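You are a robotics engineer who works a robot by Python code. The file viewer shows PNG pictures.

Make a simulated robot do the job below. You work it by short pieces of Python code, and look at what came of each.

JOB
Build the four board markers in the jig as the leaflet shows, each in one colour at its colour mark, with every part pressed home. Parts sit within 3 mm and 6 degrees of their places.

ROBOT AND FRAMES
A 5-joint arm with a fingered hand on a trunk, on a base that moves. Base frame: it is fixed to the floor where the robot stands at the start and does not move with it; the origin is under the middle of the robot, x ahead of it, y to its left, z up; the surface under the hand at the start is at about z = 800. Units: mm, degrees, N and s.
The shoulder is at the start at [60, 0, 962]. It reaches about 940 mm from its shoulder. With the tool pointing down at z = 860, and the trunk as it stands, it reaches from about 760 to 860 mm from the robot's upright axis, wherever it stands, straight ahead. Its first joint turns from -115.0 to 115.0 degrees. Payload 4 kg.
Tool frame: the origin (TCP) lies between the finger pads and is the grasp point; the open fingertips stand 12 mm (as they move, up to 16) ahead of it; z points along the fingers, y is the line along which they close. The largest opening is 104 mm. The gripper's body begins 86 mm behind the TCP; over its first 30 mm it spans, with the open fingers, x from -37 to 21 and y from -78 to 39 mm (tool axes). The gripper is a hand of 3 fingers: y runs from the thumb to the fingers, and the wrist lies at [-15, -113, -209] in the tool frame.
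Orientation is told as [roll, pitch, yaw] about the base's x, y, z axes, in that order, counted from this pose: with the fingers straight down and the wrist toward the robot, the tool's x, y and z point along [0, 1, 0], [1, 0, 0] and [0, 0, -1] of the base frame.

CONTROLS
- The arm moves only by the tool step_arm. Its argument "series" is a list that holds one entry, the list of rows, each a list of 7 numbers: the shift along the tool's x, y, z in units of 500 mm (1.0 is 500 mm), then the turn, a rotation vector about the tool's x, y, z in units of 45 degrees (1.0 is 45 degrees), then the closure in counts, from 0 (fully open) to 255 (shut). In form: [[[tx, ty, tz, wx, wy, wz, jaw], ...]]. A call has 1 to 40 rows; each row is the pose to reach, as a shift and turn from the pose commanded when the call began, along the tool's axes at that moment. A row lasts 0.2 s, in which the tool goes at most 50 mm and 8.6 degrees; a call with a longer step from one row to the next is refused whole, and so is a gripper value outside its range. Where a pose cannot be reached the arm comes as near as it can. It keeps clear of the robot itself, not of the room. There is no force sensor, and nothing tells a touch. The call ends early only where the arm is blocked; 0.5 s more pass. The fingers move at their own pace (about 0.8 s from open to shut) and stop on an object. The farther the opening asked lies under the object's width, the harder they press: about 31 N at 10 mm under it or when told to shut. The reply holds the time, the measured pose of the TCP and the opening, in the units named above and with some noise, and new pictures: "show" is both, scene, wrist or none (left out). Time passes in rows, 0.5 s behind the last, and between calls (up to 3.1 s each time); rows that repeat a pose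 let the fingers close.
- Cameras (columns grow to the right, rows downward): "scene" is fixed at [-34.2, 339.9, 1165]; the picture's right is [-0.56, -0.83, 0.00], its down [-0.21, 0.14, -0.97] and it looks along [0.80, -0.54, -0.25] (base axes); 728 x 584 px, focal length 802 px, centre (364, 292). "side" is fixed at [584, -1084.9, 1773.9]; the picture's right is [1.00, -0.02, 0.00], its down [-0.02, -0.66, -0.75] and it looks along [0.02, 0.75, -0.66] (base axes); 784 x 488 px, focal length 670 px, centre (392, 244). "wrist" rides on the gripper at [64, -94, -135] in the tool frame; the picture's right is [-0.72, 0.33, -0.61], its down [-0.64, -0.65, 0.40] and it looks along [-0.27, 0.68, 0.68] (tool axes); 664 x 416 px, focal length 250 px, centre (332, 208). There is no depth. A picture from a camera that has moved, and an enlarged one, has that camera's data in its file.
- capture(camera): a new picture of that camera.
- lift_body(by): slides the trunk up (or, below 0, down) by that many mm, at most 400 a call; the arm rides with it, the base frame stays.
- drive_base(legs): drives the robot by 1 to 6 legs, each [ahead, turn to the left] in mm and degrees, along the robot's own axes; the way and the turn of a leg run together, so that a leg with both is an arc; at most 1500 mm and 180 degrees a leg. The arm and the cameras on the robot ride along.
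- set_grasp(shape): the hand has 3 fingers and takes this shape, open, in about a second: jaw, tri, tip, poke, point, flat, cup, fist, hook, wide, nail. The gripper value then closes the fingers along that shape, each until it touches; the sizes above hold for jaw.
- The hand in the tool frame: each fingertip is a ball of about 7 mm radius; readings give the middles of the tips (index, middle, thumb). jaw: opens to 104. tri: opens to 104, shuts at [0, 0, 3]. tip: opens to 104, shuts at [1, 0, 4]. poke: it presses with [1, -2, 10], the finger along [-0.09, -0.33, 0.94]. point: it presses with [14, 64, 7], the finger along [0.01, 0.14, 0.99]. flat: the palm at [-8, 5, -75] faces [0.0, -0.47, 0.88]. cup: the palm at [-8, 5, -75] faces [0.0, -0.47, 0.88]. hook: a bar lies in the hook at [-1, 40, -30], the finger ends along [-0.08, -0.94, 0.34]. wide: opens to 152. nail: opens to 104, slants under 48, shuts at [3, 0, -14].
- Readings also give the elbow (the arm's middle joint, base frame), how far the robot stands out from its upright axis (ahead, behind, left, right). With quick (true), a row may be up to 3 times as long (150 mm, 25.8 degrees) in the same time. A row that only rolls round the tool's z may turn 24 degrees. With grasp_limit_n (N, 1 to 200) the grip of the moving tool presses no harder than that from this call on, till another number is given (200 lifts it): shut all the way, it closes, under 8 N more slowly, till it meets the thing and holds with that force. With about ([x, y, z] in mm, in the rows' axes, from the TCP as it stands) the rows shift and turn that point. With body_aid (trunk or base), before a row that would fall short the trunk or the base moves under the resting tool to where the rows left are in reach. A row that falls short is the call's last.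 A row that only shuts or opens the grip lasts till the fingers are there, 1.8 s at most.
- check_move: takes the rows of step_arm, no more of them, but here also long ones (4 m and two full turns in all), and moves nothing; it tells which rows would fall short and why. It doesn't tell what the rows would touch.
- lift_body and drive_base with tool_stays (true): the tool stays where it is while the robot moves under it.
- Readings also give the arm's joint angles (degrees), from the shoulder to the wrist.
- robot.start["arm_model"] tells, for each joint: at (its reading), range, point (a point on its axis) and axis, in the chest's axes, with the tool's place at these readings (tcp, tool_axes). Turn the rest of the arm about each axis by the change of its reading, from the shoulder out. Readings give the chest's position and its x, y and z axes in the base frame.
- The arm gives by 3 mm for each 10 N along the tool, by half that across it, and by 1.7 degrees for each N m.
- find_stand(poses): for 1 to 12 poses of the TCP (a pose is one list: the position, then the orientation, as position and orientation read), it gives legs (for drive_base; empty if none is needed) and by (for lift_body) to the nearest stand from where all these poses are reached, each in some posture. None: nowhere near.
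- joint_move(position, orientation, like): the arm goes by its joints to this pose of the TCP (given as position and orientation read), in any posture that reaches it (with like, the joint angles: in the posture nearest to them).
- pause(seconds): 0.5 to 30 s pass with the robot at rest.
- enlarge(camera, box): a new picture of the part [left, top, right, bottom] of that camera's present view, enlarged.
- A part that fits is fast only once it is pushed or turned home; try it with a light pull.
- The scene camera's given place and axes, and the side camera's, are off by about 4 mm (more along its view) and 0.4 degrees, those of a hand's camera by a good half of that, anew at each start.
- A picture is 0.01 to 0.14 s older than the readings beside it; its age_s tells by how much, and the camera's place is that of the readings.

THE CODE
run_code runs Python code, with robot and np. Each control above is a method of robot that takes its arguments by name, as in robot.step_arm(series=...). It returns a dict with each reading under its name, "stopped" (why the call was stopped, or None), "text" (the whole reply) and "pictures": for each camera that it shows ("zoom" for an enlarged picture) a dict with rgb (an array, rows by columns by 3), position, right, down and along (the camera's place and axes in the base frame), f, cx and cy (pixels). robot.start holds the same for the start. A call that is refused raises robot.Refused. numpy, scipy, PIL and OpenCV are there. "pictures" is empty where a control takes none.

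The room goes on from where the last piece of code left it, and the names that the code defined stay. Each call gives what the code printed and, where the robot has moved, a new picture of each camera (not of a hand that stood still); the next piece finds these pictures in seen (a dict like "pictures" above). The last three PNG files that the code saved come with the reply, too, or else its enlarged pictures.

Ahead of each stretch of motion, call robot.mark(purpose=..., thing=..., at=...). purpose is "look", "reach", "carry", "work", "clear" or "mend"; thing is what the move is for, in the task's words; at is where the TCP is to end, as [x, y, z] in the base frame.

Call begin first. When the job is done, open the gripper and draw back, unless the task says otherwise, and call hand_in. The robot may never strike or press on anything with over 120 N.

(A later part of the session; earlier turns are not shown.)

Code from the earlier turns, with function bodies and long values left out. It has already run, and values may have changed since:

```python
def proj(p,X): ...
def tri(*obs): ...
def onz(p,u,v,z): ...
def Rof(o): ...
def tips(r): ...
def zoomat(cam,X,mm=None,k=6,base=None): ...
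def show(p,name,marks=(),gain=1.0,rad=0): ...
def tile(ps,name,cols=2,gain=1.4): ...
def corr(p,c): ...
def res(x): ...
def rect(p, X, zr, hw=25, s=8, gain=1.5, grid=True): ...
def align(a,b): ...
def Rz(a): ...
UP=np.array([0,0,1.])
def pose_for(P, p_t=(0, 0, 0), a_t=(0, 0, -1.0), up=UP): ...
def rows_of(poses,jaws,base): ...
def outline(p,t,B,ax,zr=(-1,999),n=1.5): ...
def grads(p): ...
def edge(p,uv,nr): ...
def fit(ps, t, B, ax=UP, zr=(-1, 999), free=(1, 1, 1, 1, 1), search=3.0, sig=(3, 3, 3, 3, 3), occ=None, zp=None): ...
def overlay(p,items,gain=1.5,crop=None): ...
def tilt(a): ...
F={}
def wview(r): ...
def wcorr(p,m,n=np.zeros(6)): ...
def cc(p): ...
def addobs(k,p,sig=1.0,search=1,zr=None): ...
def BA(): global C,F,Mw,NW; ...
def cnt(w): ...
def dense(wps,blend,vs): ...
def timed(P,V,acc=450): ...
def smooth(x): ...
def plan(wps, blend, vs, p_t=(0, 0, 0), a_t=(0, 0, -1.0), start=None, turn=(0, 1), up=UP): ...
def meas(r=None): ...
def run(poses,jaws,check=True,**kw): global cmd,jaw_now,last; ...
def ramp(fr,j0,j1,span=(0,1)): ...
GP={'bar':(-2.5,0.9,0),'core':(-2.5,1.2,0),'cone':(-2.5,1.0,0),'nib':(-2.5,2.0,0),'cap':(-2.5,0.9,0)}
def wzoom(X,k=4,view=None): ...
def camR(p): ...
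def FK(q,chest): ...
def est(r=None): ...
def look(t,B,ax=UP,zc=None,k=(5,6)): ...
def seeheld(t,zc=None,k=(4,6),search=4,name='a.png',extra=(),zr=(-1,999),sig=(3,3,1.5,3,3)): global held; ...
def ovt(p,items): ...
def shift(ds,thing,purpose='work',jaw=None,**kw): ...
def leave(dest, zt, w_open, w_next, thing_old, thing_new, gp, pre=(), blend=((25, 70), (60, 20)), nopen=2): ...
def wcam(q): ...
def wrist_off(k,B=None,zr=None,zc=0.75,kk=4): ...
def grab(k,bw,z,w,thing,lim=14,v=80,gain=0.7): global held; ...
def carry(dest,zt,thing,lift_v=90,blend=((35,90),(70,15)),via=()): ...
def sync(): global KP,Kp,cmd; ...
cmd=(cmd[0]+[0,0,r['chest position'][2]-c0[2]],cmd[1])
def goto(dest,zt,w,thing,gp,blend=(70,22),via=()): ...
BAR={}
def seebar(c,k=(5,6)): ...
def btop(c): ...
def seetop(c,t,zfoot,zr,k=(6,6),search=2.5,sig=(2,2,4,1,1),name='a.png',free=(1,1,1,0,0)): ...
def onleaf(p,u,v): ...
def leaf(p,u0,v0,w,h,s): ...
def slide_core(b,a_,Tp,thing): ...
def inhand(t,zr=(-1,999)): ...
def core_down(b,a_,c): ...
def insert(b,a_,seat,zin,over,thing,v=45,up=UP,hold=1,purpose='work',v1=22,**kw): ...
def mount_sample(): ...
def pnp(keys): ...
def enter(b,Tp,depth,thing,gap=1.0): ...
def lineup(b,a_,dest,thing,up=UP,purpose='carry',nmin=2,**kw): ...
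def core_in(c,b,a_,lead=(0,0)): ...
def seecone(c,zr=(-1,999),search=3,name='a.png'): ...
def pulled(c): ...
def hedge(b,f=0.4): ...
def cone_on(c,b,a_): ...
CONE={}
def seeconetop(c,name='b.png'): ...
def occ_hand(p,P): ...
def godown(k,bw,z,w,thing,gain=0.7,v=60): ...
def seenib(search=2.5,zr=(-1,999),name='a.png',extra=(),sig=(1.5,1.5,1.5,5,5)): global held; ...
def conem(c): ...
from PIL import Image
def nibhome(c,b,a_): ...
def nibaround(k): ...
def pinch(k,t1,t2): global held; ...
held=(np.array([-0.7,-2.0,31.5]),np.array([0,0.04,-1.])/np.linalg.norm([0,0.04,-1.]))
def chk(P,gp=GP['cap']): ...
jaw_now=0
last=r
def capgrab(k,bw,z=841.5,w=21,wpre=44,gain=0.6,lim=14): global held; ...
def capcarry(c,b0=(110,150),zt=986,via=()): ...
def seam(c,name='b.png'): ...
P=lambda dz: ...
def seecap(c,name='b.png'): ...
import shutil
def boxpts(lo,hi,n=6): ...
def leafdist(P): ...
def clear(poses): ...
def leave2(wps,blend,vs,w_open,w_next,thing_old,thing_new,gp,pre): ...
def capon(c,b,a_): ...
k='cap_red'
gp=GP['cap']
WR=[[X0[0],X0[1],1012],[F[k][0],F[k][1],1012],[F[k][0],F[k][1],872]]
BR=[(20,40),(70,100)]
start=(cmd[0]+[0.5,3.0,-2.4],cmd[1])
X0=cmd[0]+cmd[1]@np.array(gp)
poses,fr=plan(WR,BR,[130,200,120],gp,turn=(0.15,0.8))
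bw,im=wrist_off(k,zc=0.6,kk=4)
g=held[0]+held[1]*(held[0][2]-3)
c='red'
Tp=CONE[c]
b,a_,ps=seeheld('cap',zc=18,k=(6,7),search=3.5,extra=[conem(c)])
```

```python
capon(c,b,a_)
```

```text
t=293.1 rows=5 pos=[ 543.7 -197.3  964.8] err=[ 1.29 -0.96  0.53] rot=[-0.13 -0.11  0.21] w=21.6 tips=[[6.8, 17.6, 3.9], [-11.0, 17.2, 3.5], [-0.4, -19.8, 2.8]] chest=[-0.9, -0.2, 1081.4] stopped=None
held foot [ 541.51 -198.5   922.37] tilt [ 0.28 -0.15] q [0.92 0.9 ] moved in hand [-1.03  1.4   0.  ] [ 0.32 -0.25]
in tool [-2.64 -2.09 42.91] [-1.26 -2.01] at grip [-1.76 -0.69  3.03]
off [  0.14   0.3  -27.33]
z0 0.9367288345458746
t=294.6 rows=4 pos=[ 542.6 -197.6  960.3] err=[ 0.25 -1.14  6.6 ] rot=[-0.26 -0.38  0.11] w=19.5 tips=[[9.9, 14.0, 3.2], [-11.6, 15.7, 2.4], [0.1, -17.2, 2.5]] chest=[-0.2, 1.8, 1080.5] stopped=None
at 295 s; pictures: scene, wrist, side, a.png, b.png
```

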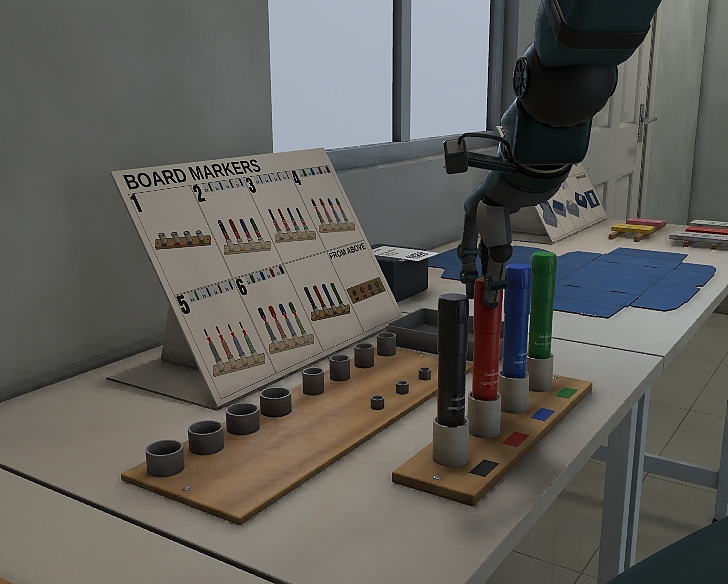

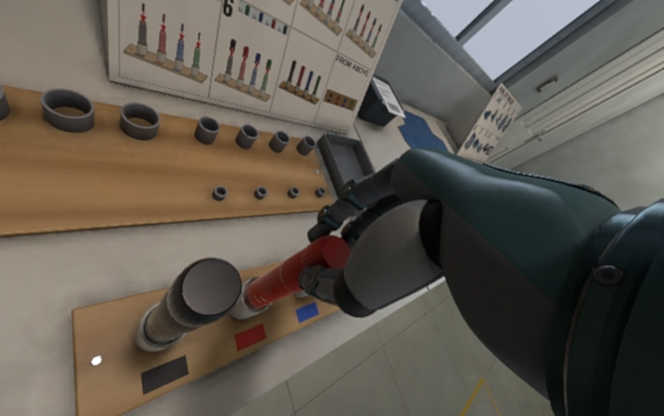

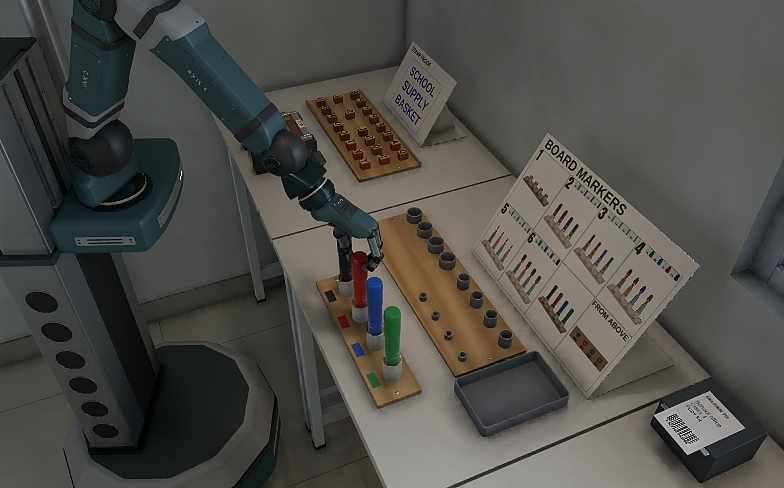

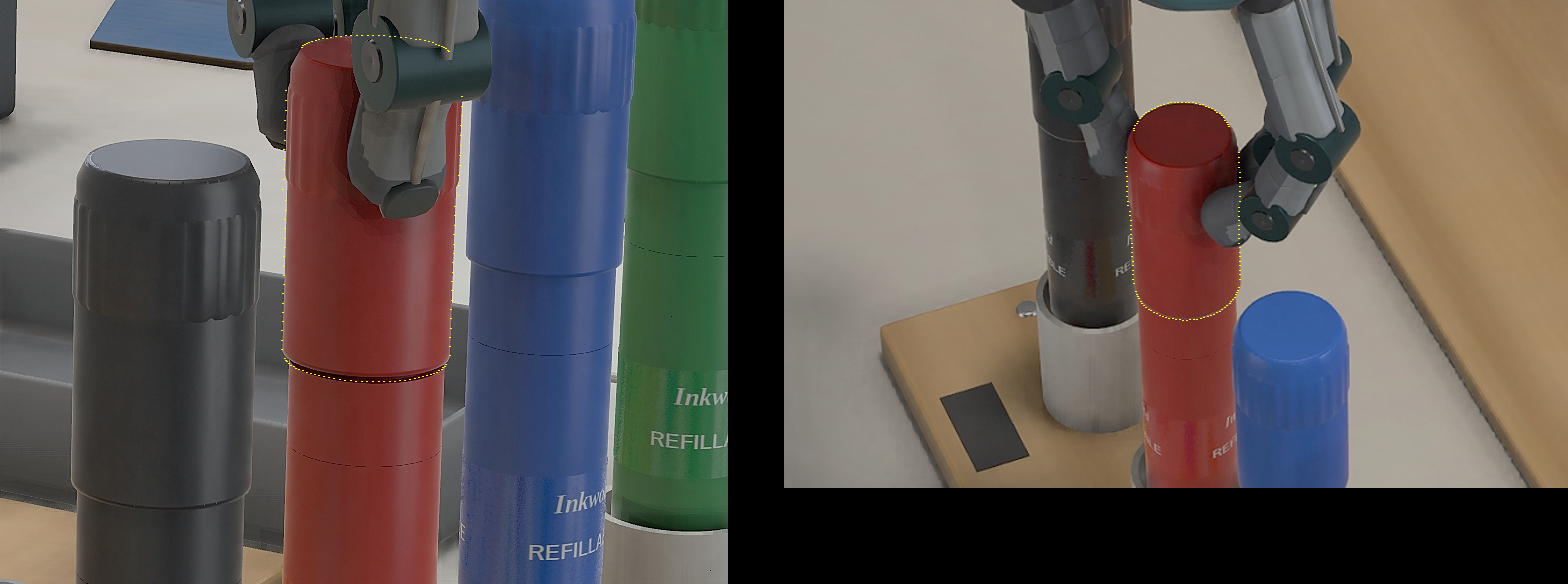

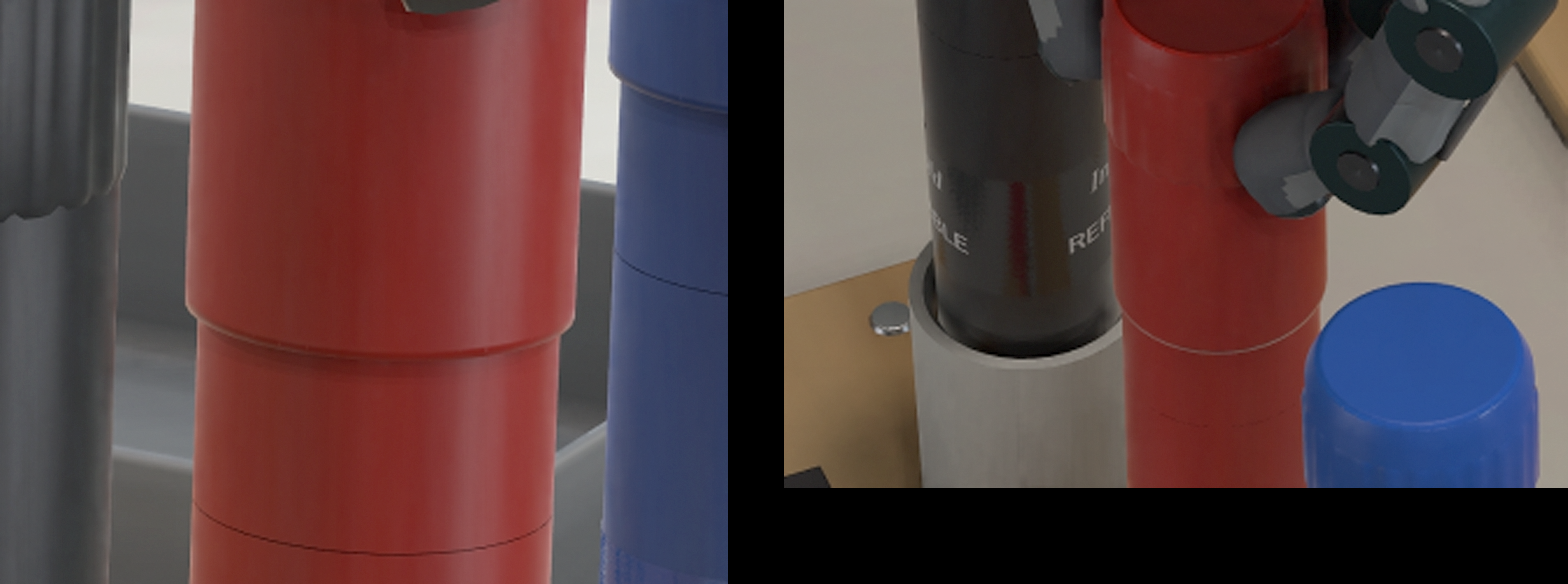

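```python
shift([6.5,12],'red cap',jaw=cnt(18),grasp_limit_n=14)
seam(c)
b,a_,ps=seeheld('cap',zc=14,k=(6,7),search=3.5);print('off',b-Tp)
```

```text
t=295.5 rows=2 pos=[ 543.5 -197.6  965.7] err=[ 1.15 -1.14 -0.  ] rot=[0.05 0.02 0.11] w=20.7 tips=[[5.8, 17.2, 3.6], [-12.5, 16.8, 4.4], [0.9, -18.7, 4.0]] chest=[0.3, 1.2, 1080.4] stopped=None
held foot [ 541.37 -198.9   924.11] tilt [ 0.52 -2.39] q [0.83 0.91] moved in hand [-0.37 -1.11  1.76] [ 0.08 -2.11]
in tool [-3.76 -1.89 41.13] [ 0.61 -2.99] at grip [-4.16  0.1   3.05]
off [  0.    -0.1  -25.59]
at 296 s; pictures: scene, wrist, side, b.png, a.png
```

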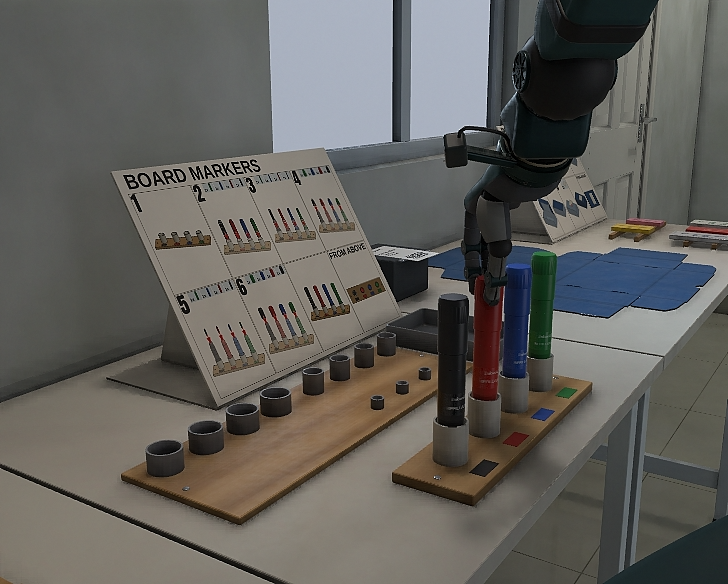

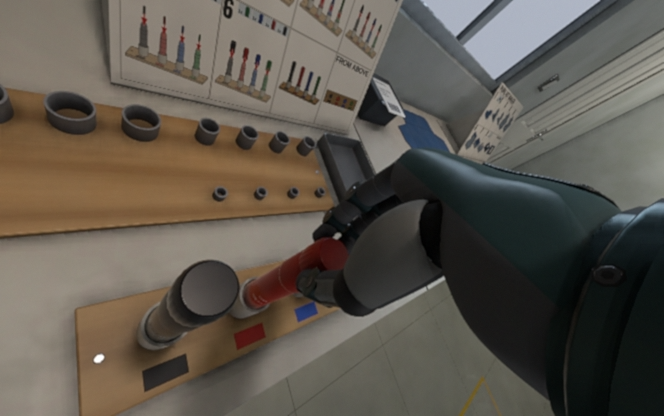

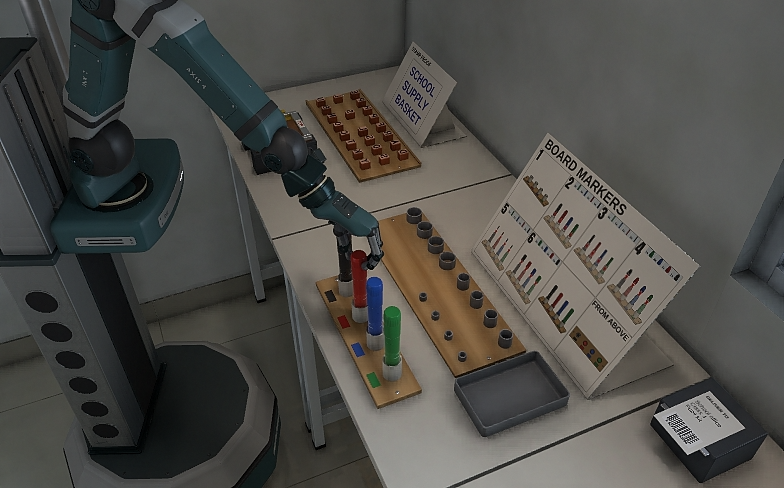

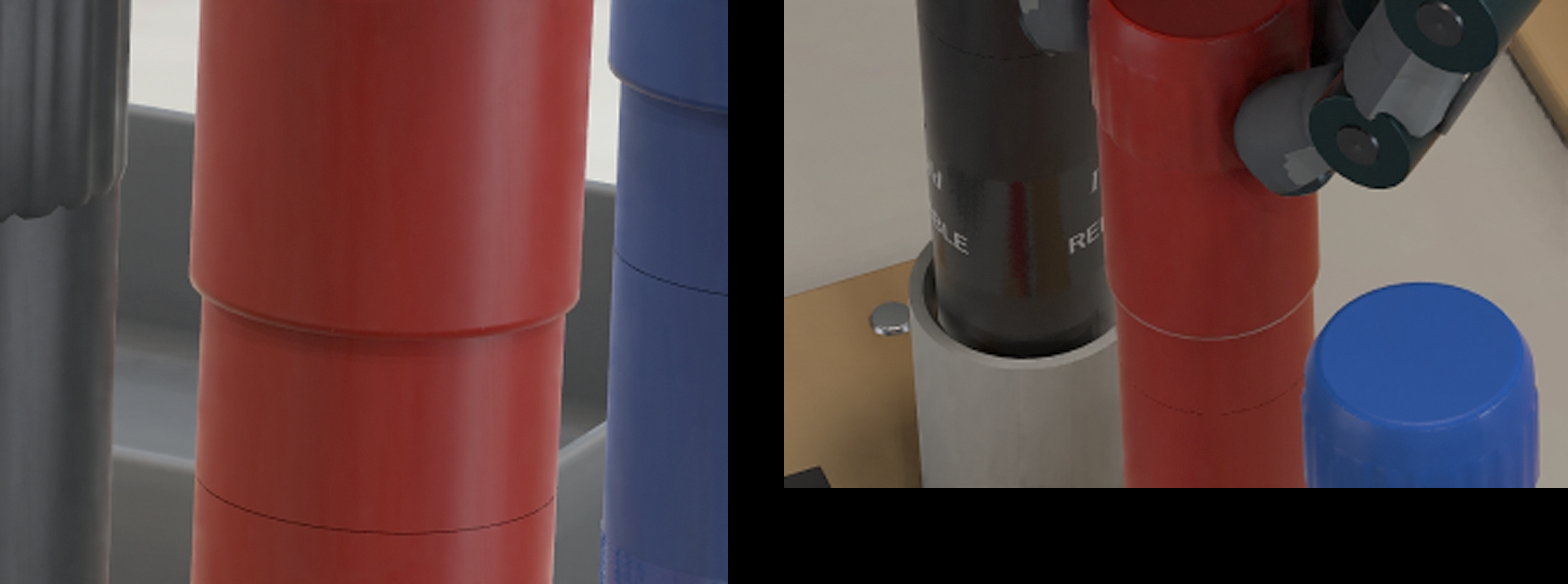

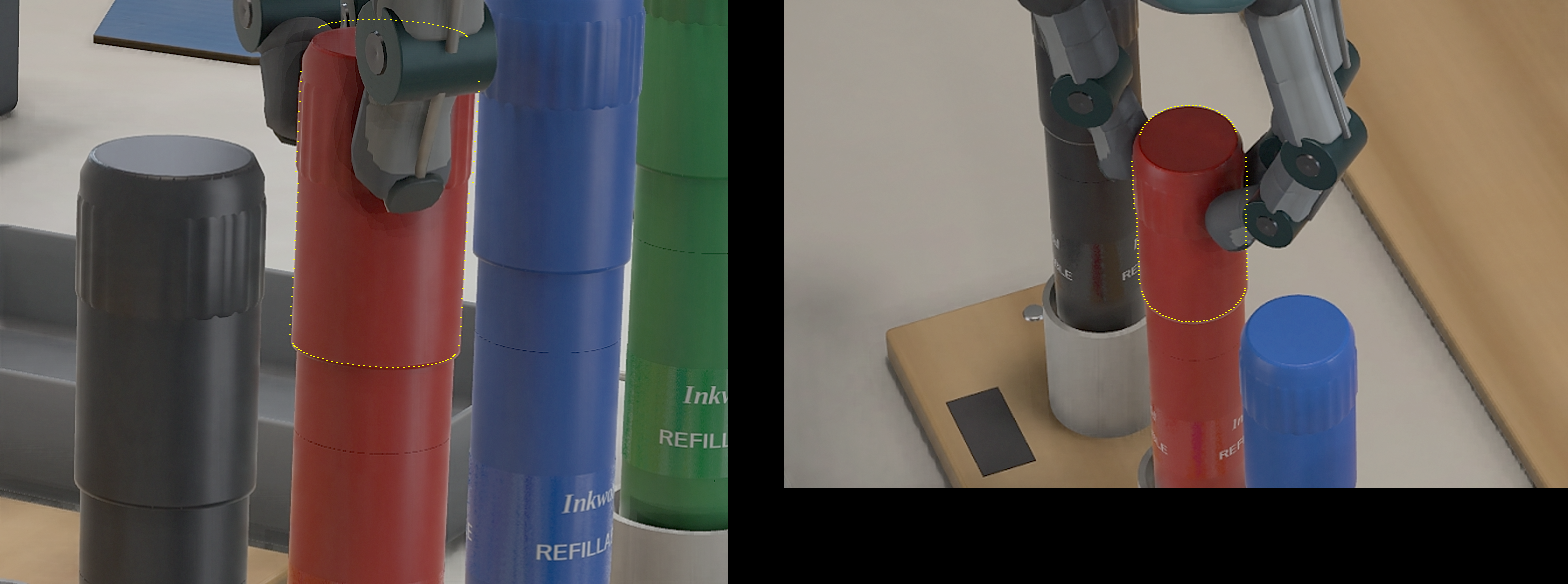

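```python
start=(cmd[0]+[0.0,1.0,-2.8],cmd[1]);robot.mark(purpose='clear',thing='red cap',at=[float(v) for v in start[0]])
run([start,start],[jaw_now,cnt(46)])
X0=cmd[0]+cmd[1]@np.array(gp)
poses,fr=plan([[X0[0],X0[1],1040],[X0[0]-30,X0[1]+12,1100]],[30],[130,180],gp,turn=(0.4,1.0))
robot.mark(purpose='clear',thing='board markers',at=[float(v) for v in poses[-1][0]])
run(poses,ramp(fr,jaw_now,0,(0.4,0.9)),grasp_limit_n=200)
ims=[]
for c in ['black','red','blue','green']:
    J=F['jig_'+c];B=np.array([J[0],J[1],921.5]);ps=look('cap',B,UP,20,(6,7))
    bb,aa,q=fit(ps,'cap',B,UP,search=2.5,occ=occ_hand,sig=(2,2,3,2,2),free=(1,1,1,1,1));print(c,'cap foot off the cup axis',bb-B,'tilt',tilt(aa),q)
    ims+=[overlay(p,[('cap',bb,aa)]) for p in ps]
tile(ims,'a.png',4,1)
r=robot.enlarge(camera='scene',box=[370,235,620,510]);im=Image.fromarray(r['pictures']['zoom']['rgb']);im.resize((im.width*2,im.height*2),Image.LANCZOS).save('b.png')
r=robot.enlarge(camera='side',box=[290,215,450,415]);im=Image.fromarray(r['pictures']['zoom']['rgb']);im.resize((im.width*2,im.height*2),Image.LANCZOS).save('c.png')
```

```text
t=296.9 rows=2 pos=[ 544.8 -195.1  963. ] err=[2.45 0.36 0.1 ] rot=[-0.09 -0.02  0.31] w=45.7 tips=[[6.0, 29.7, 4.4], [-10.5, 30.2, 3.5], [-0.4, -31.5, 2.9]] chest=[0.3, 1.1, 1080.6] stopped=None
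t=298.8 rows=7 pos=[ 511.9 -183.1 1100.9] err=[-0.41  0.35  0.9 ] rot=[-0.04 -0.09  0.05] w=98.5 tips=[[5.6, 58.6, 3.6], [-11.1, 59.3, 3.1], [-0.1, -60.0, 0.9]] chest=[0.2, 1.2, 1080.6] stopped=None
black cap foot off the cup axis [-0.02  0.46 -0.12] tilt [ 0.03 -0.14] [0.71 0.93]
red cap foot off the cup axis [-0.08  0.09 -0.13] tilt [ 0.16 -0.17] [0.74 0.9 ]
blue cap foot off the cup axis [-0.37 -0.25 -0.15] tilt [0.04 0.14] [0.71 0.91]
green cap foot off the cup axis [-0.05  0.25  0.39] tilt [ 0.21 -1.37] [0.55 0.92]
at 299 s; pictures: scene, wrist, side, b.png, c.png
```

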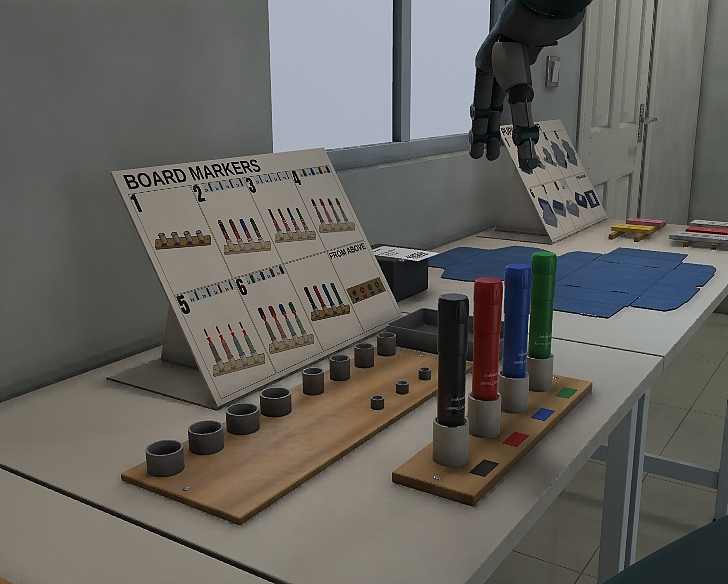

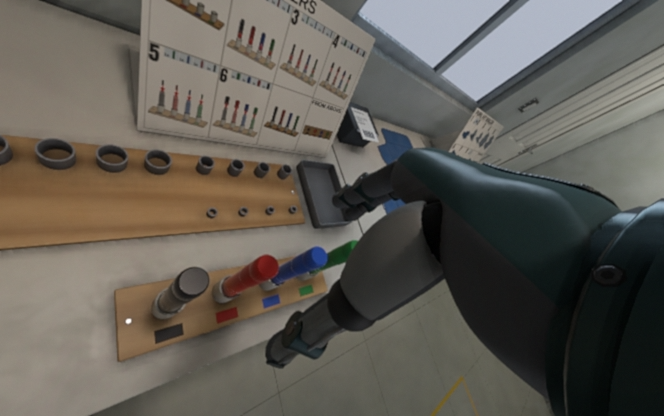

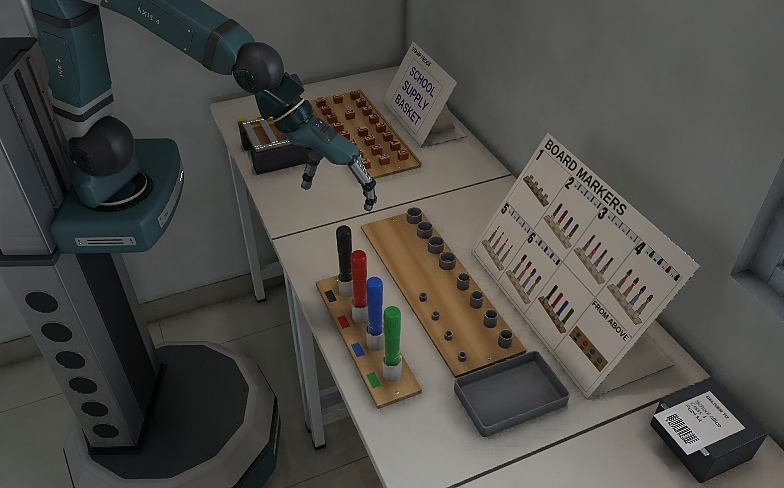

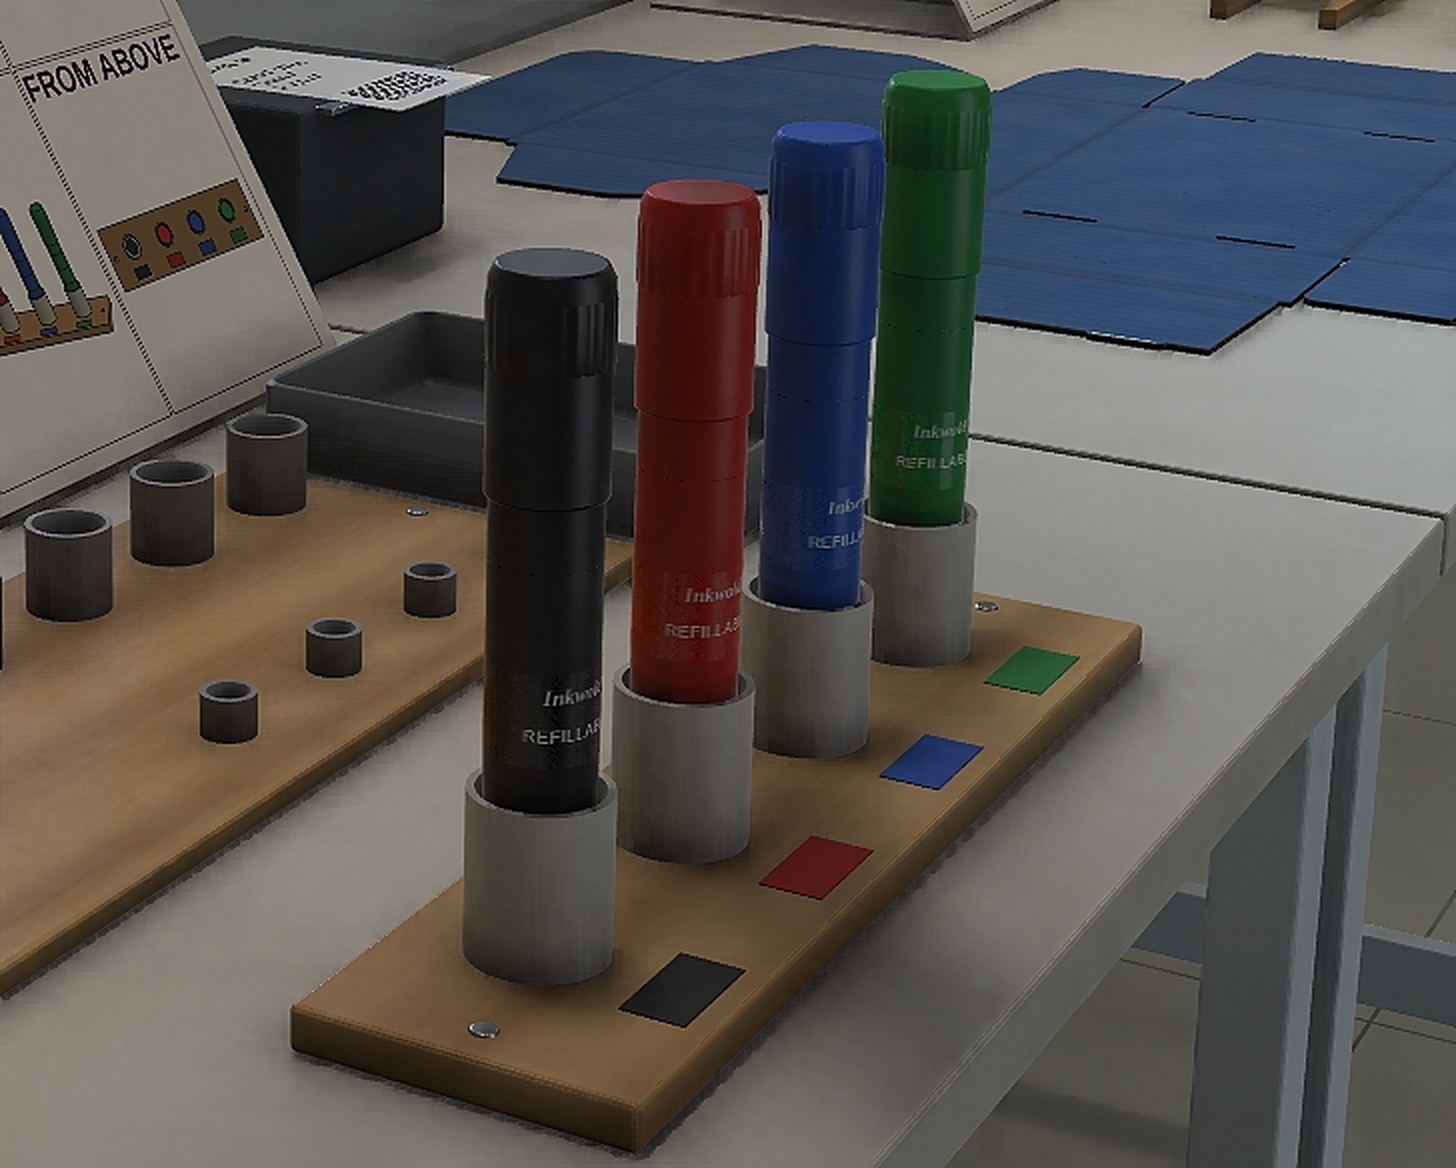

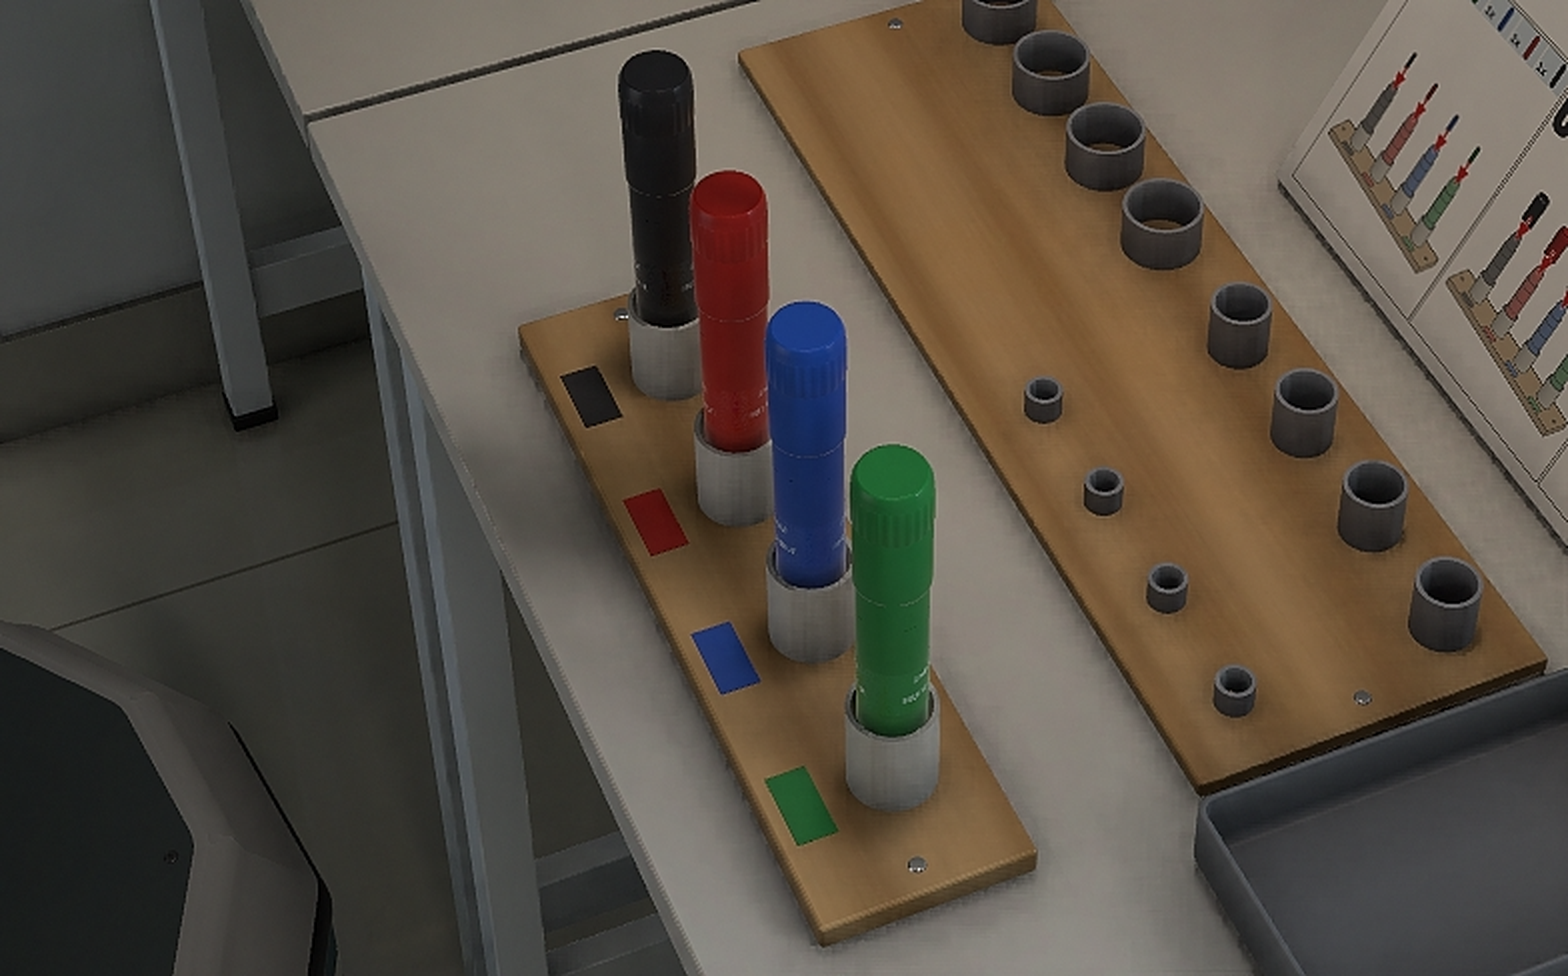

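```python
ims=[]
for c in ['black','red','blue','green']:
    J=F['jig_'+c];ims.append(look('cap',np.array([J[0],J[1],915.]),UP,0,(14,14))[0])
    B=BAR[c][0];ps=look('bar',B,UP,70,(5,6));bb,aa,q=fit(ps,'bar',B,UP,zr=(42,92),search=2.5,occ=occ_hand,sig=(2,2,1,2,2),free=(1,1,0,1,1));print(c,'barrel at h70 off axis',(bb+aa*70-J)[:2],'tilt',tilt(aa),q)
tile(ims,'a.png',2,1)
```

```text
black barrel at h70 off axis [0.09 0.2 ] tilt [ 0.35 -0.37] [0.94 0.58]
red barrel at h70 off axis [ 0.21 -0.18] tilt [ 0.56 -0.65] [0.95 0.61]
blue barrel at h70 off axis [-0.27 -0.16] tilt [-0.12  0.45] [0.88 0.92]
green barrel at h70 off axis [ 0.   -0.44] tilt [-0.03  0.02] [0.97 0.83]
at 299 s; pictures: a.png
```

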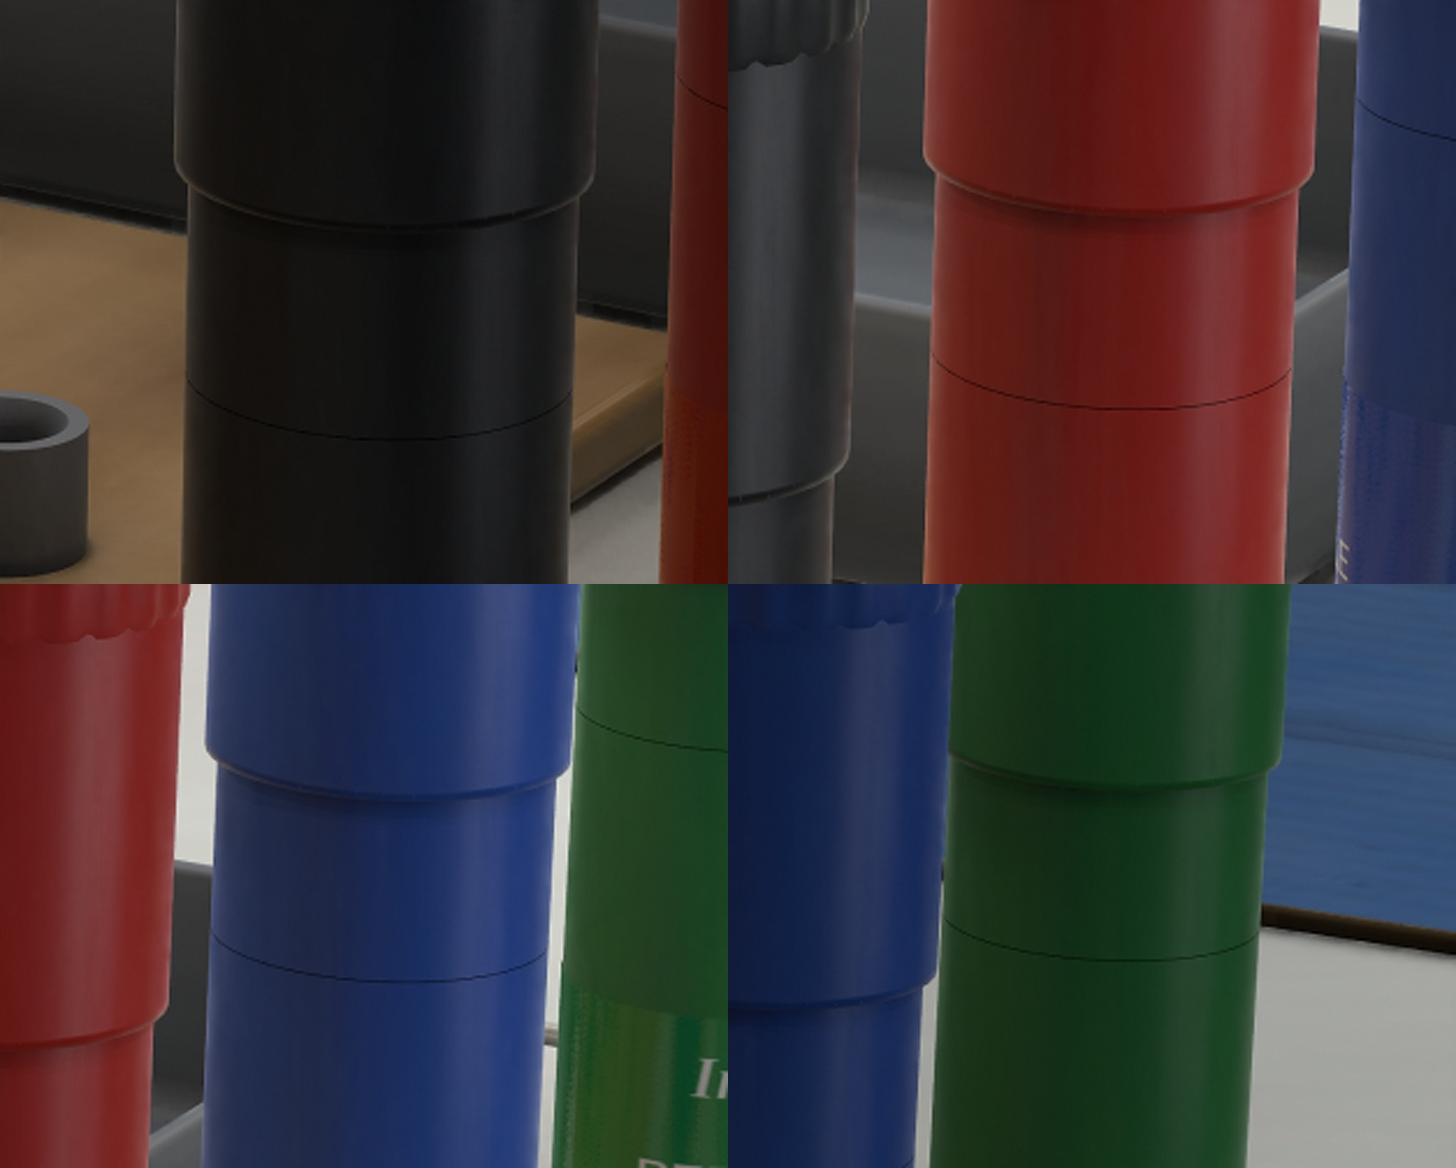

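Request:
hand_in()

```text
Handed in.
```

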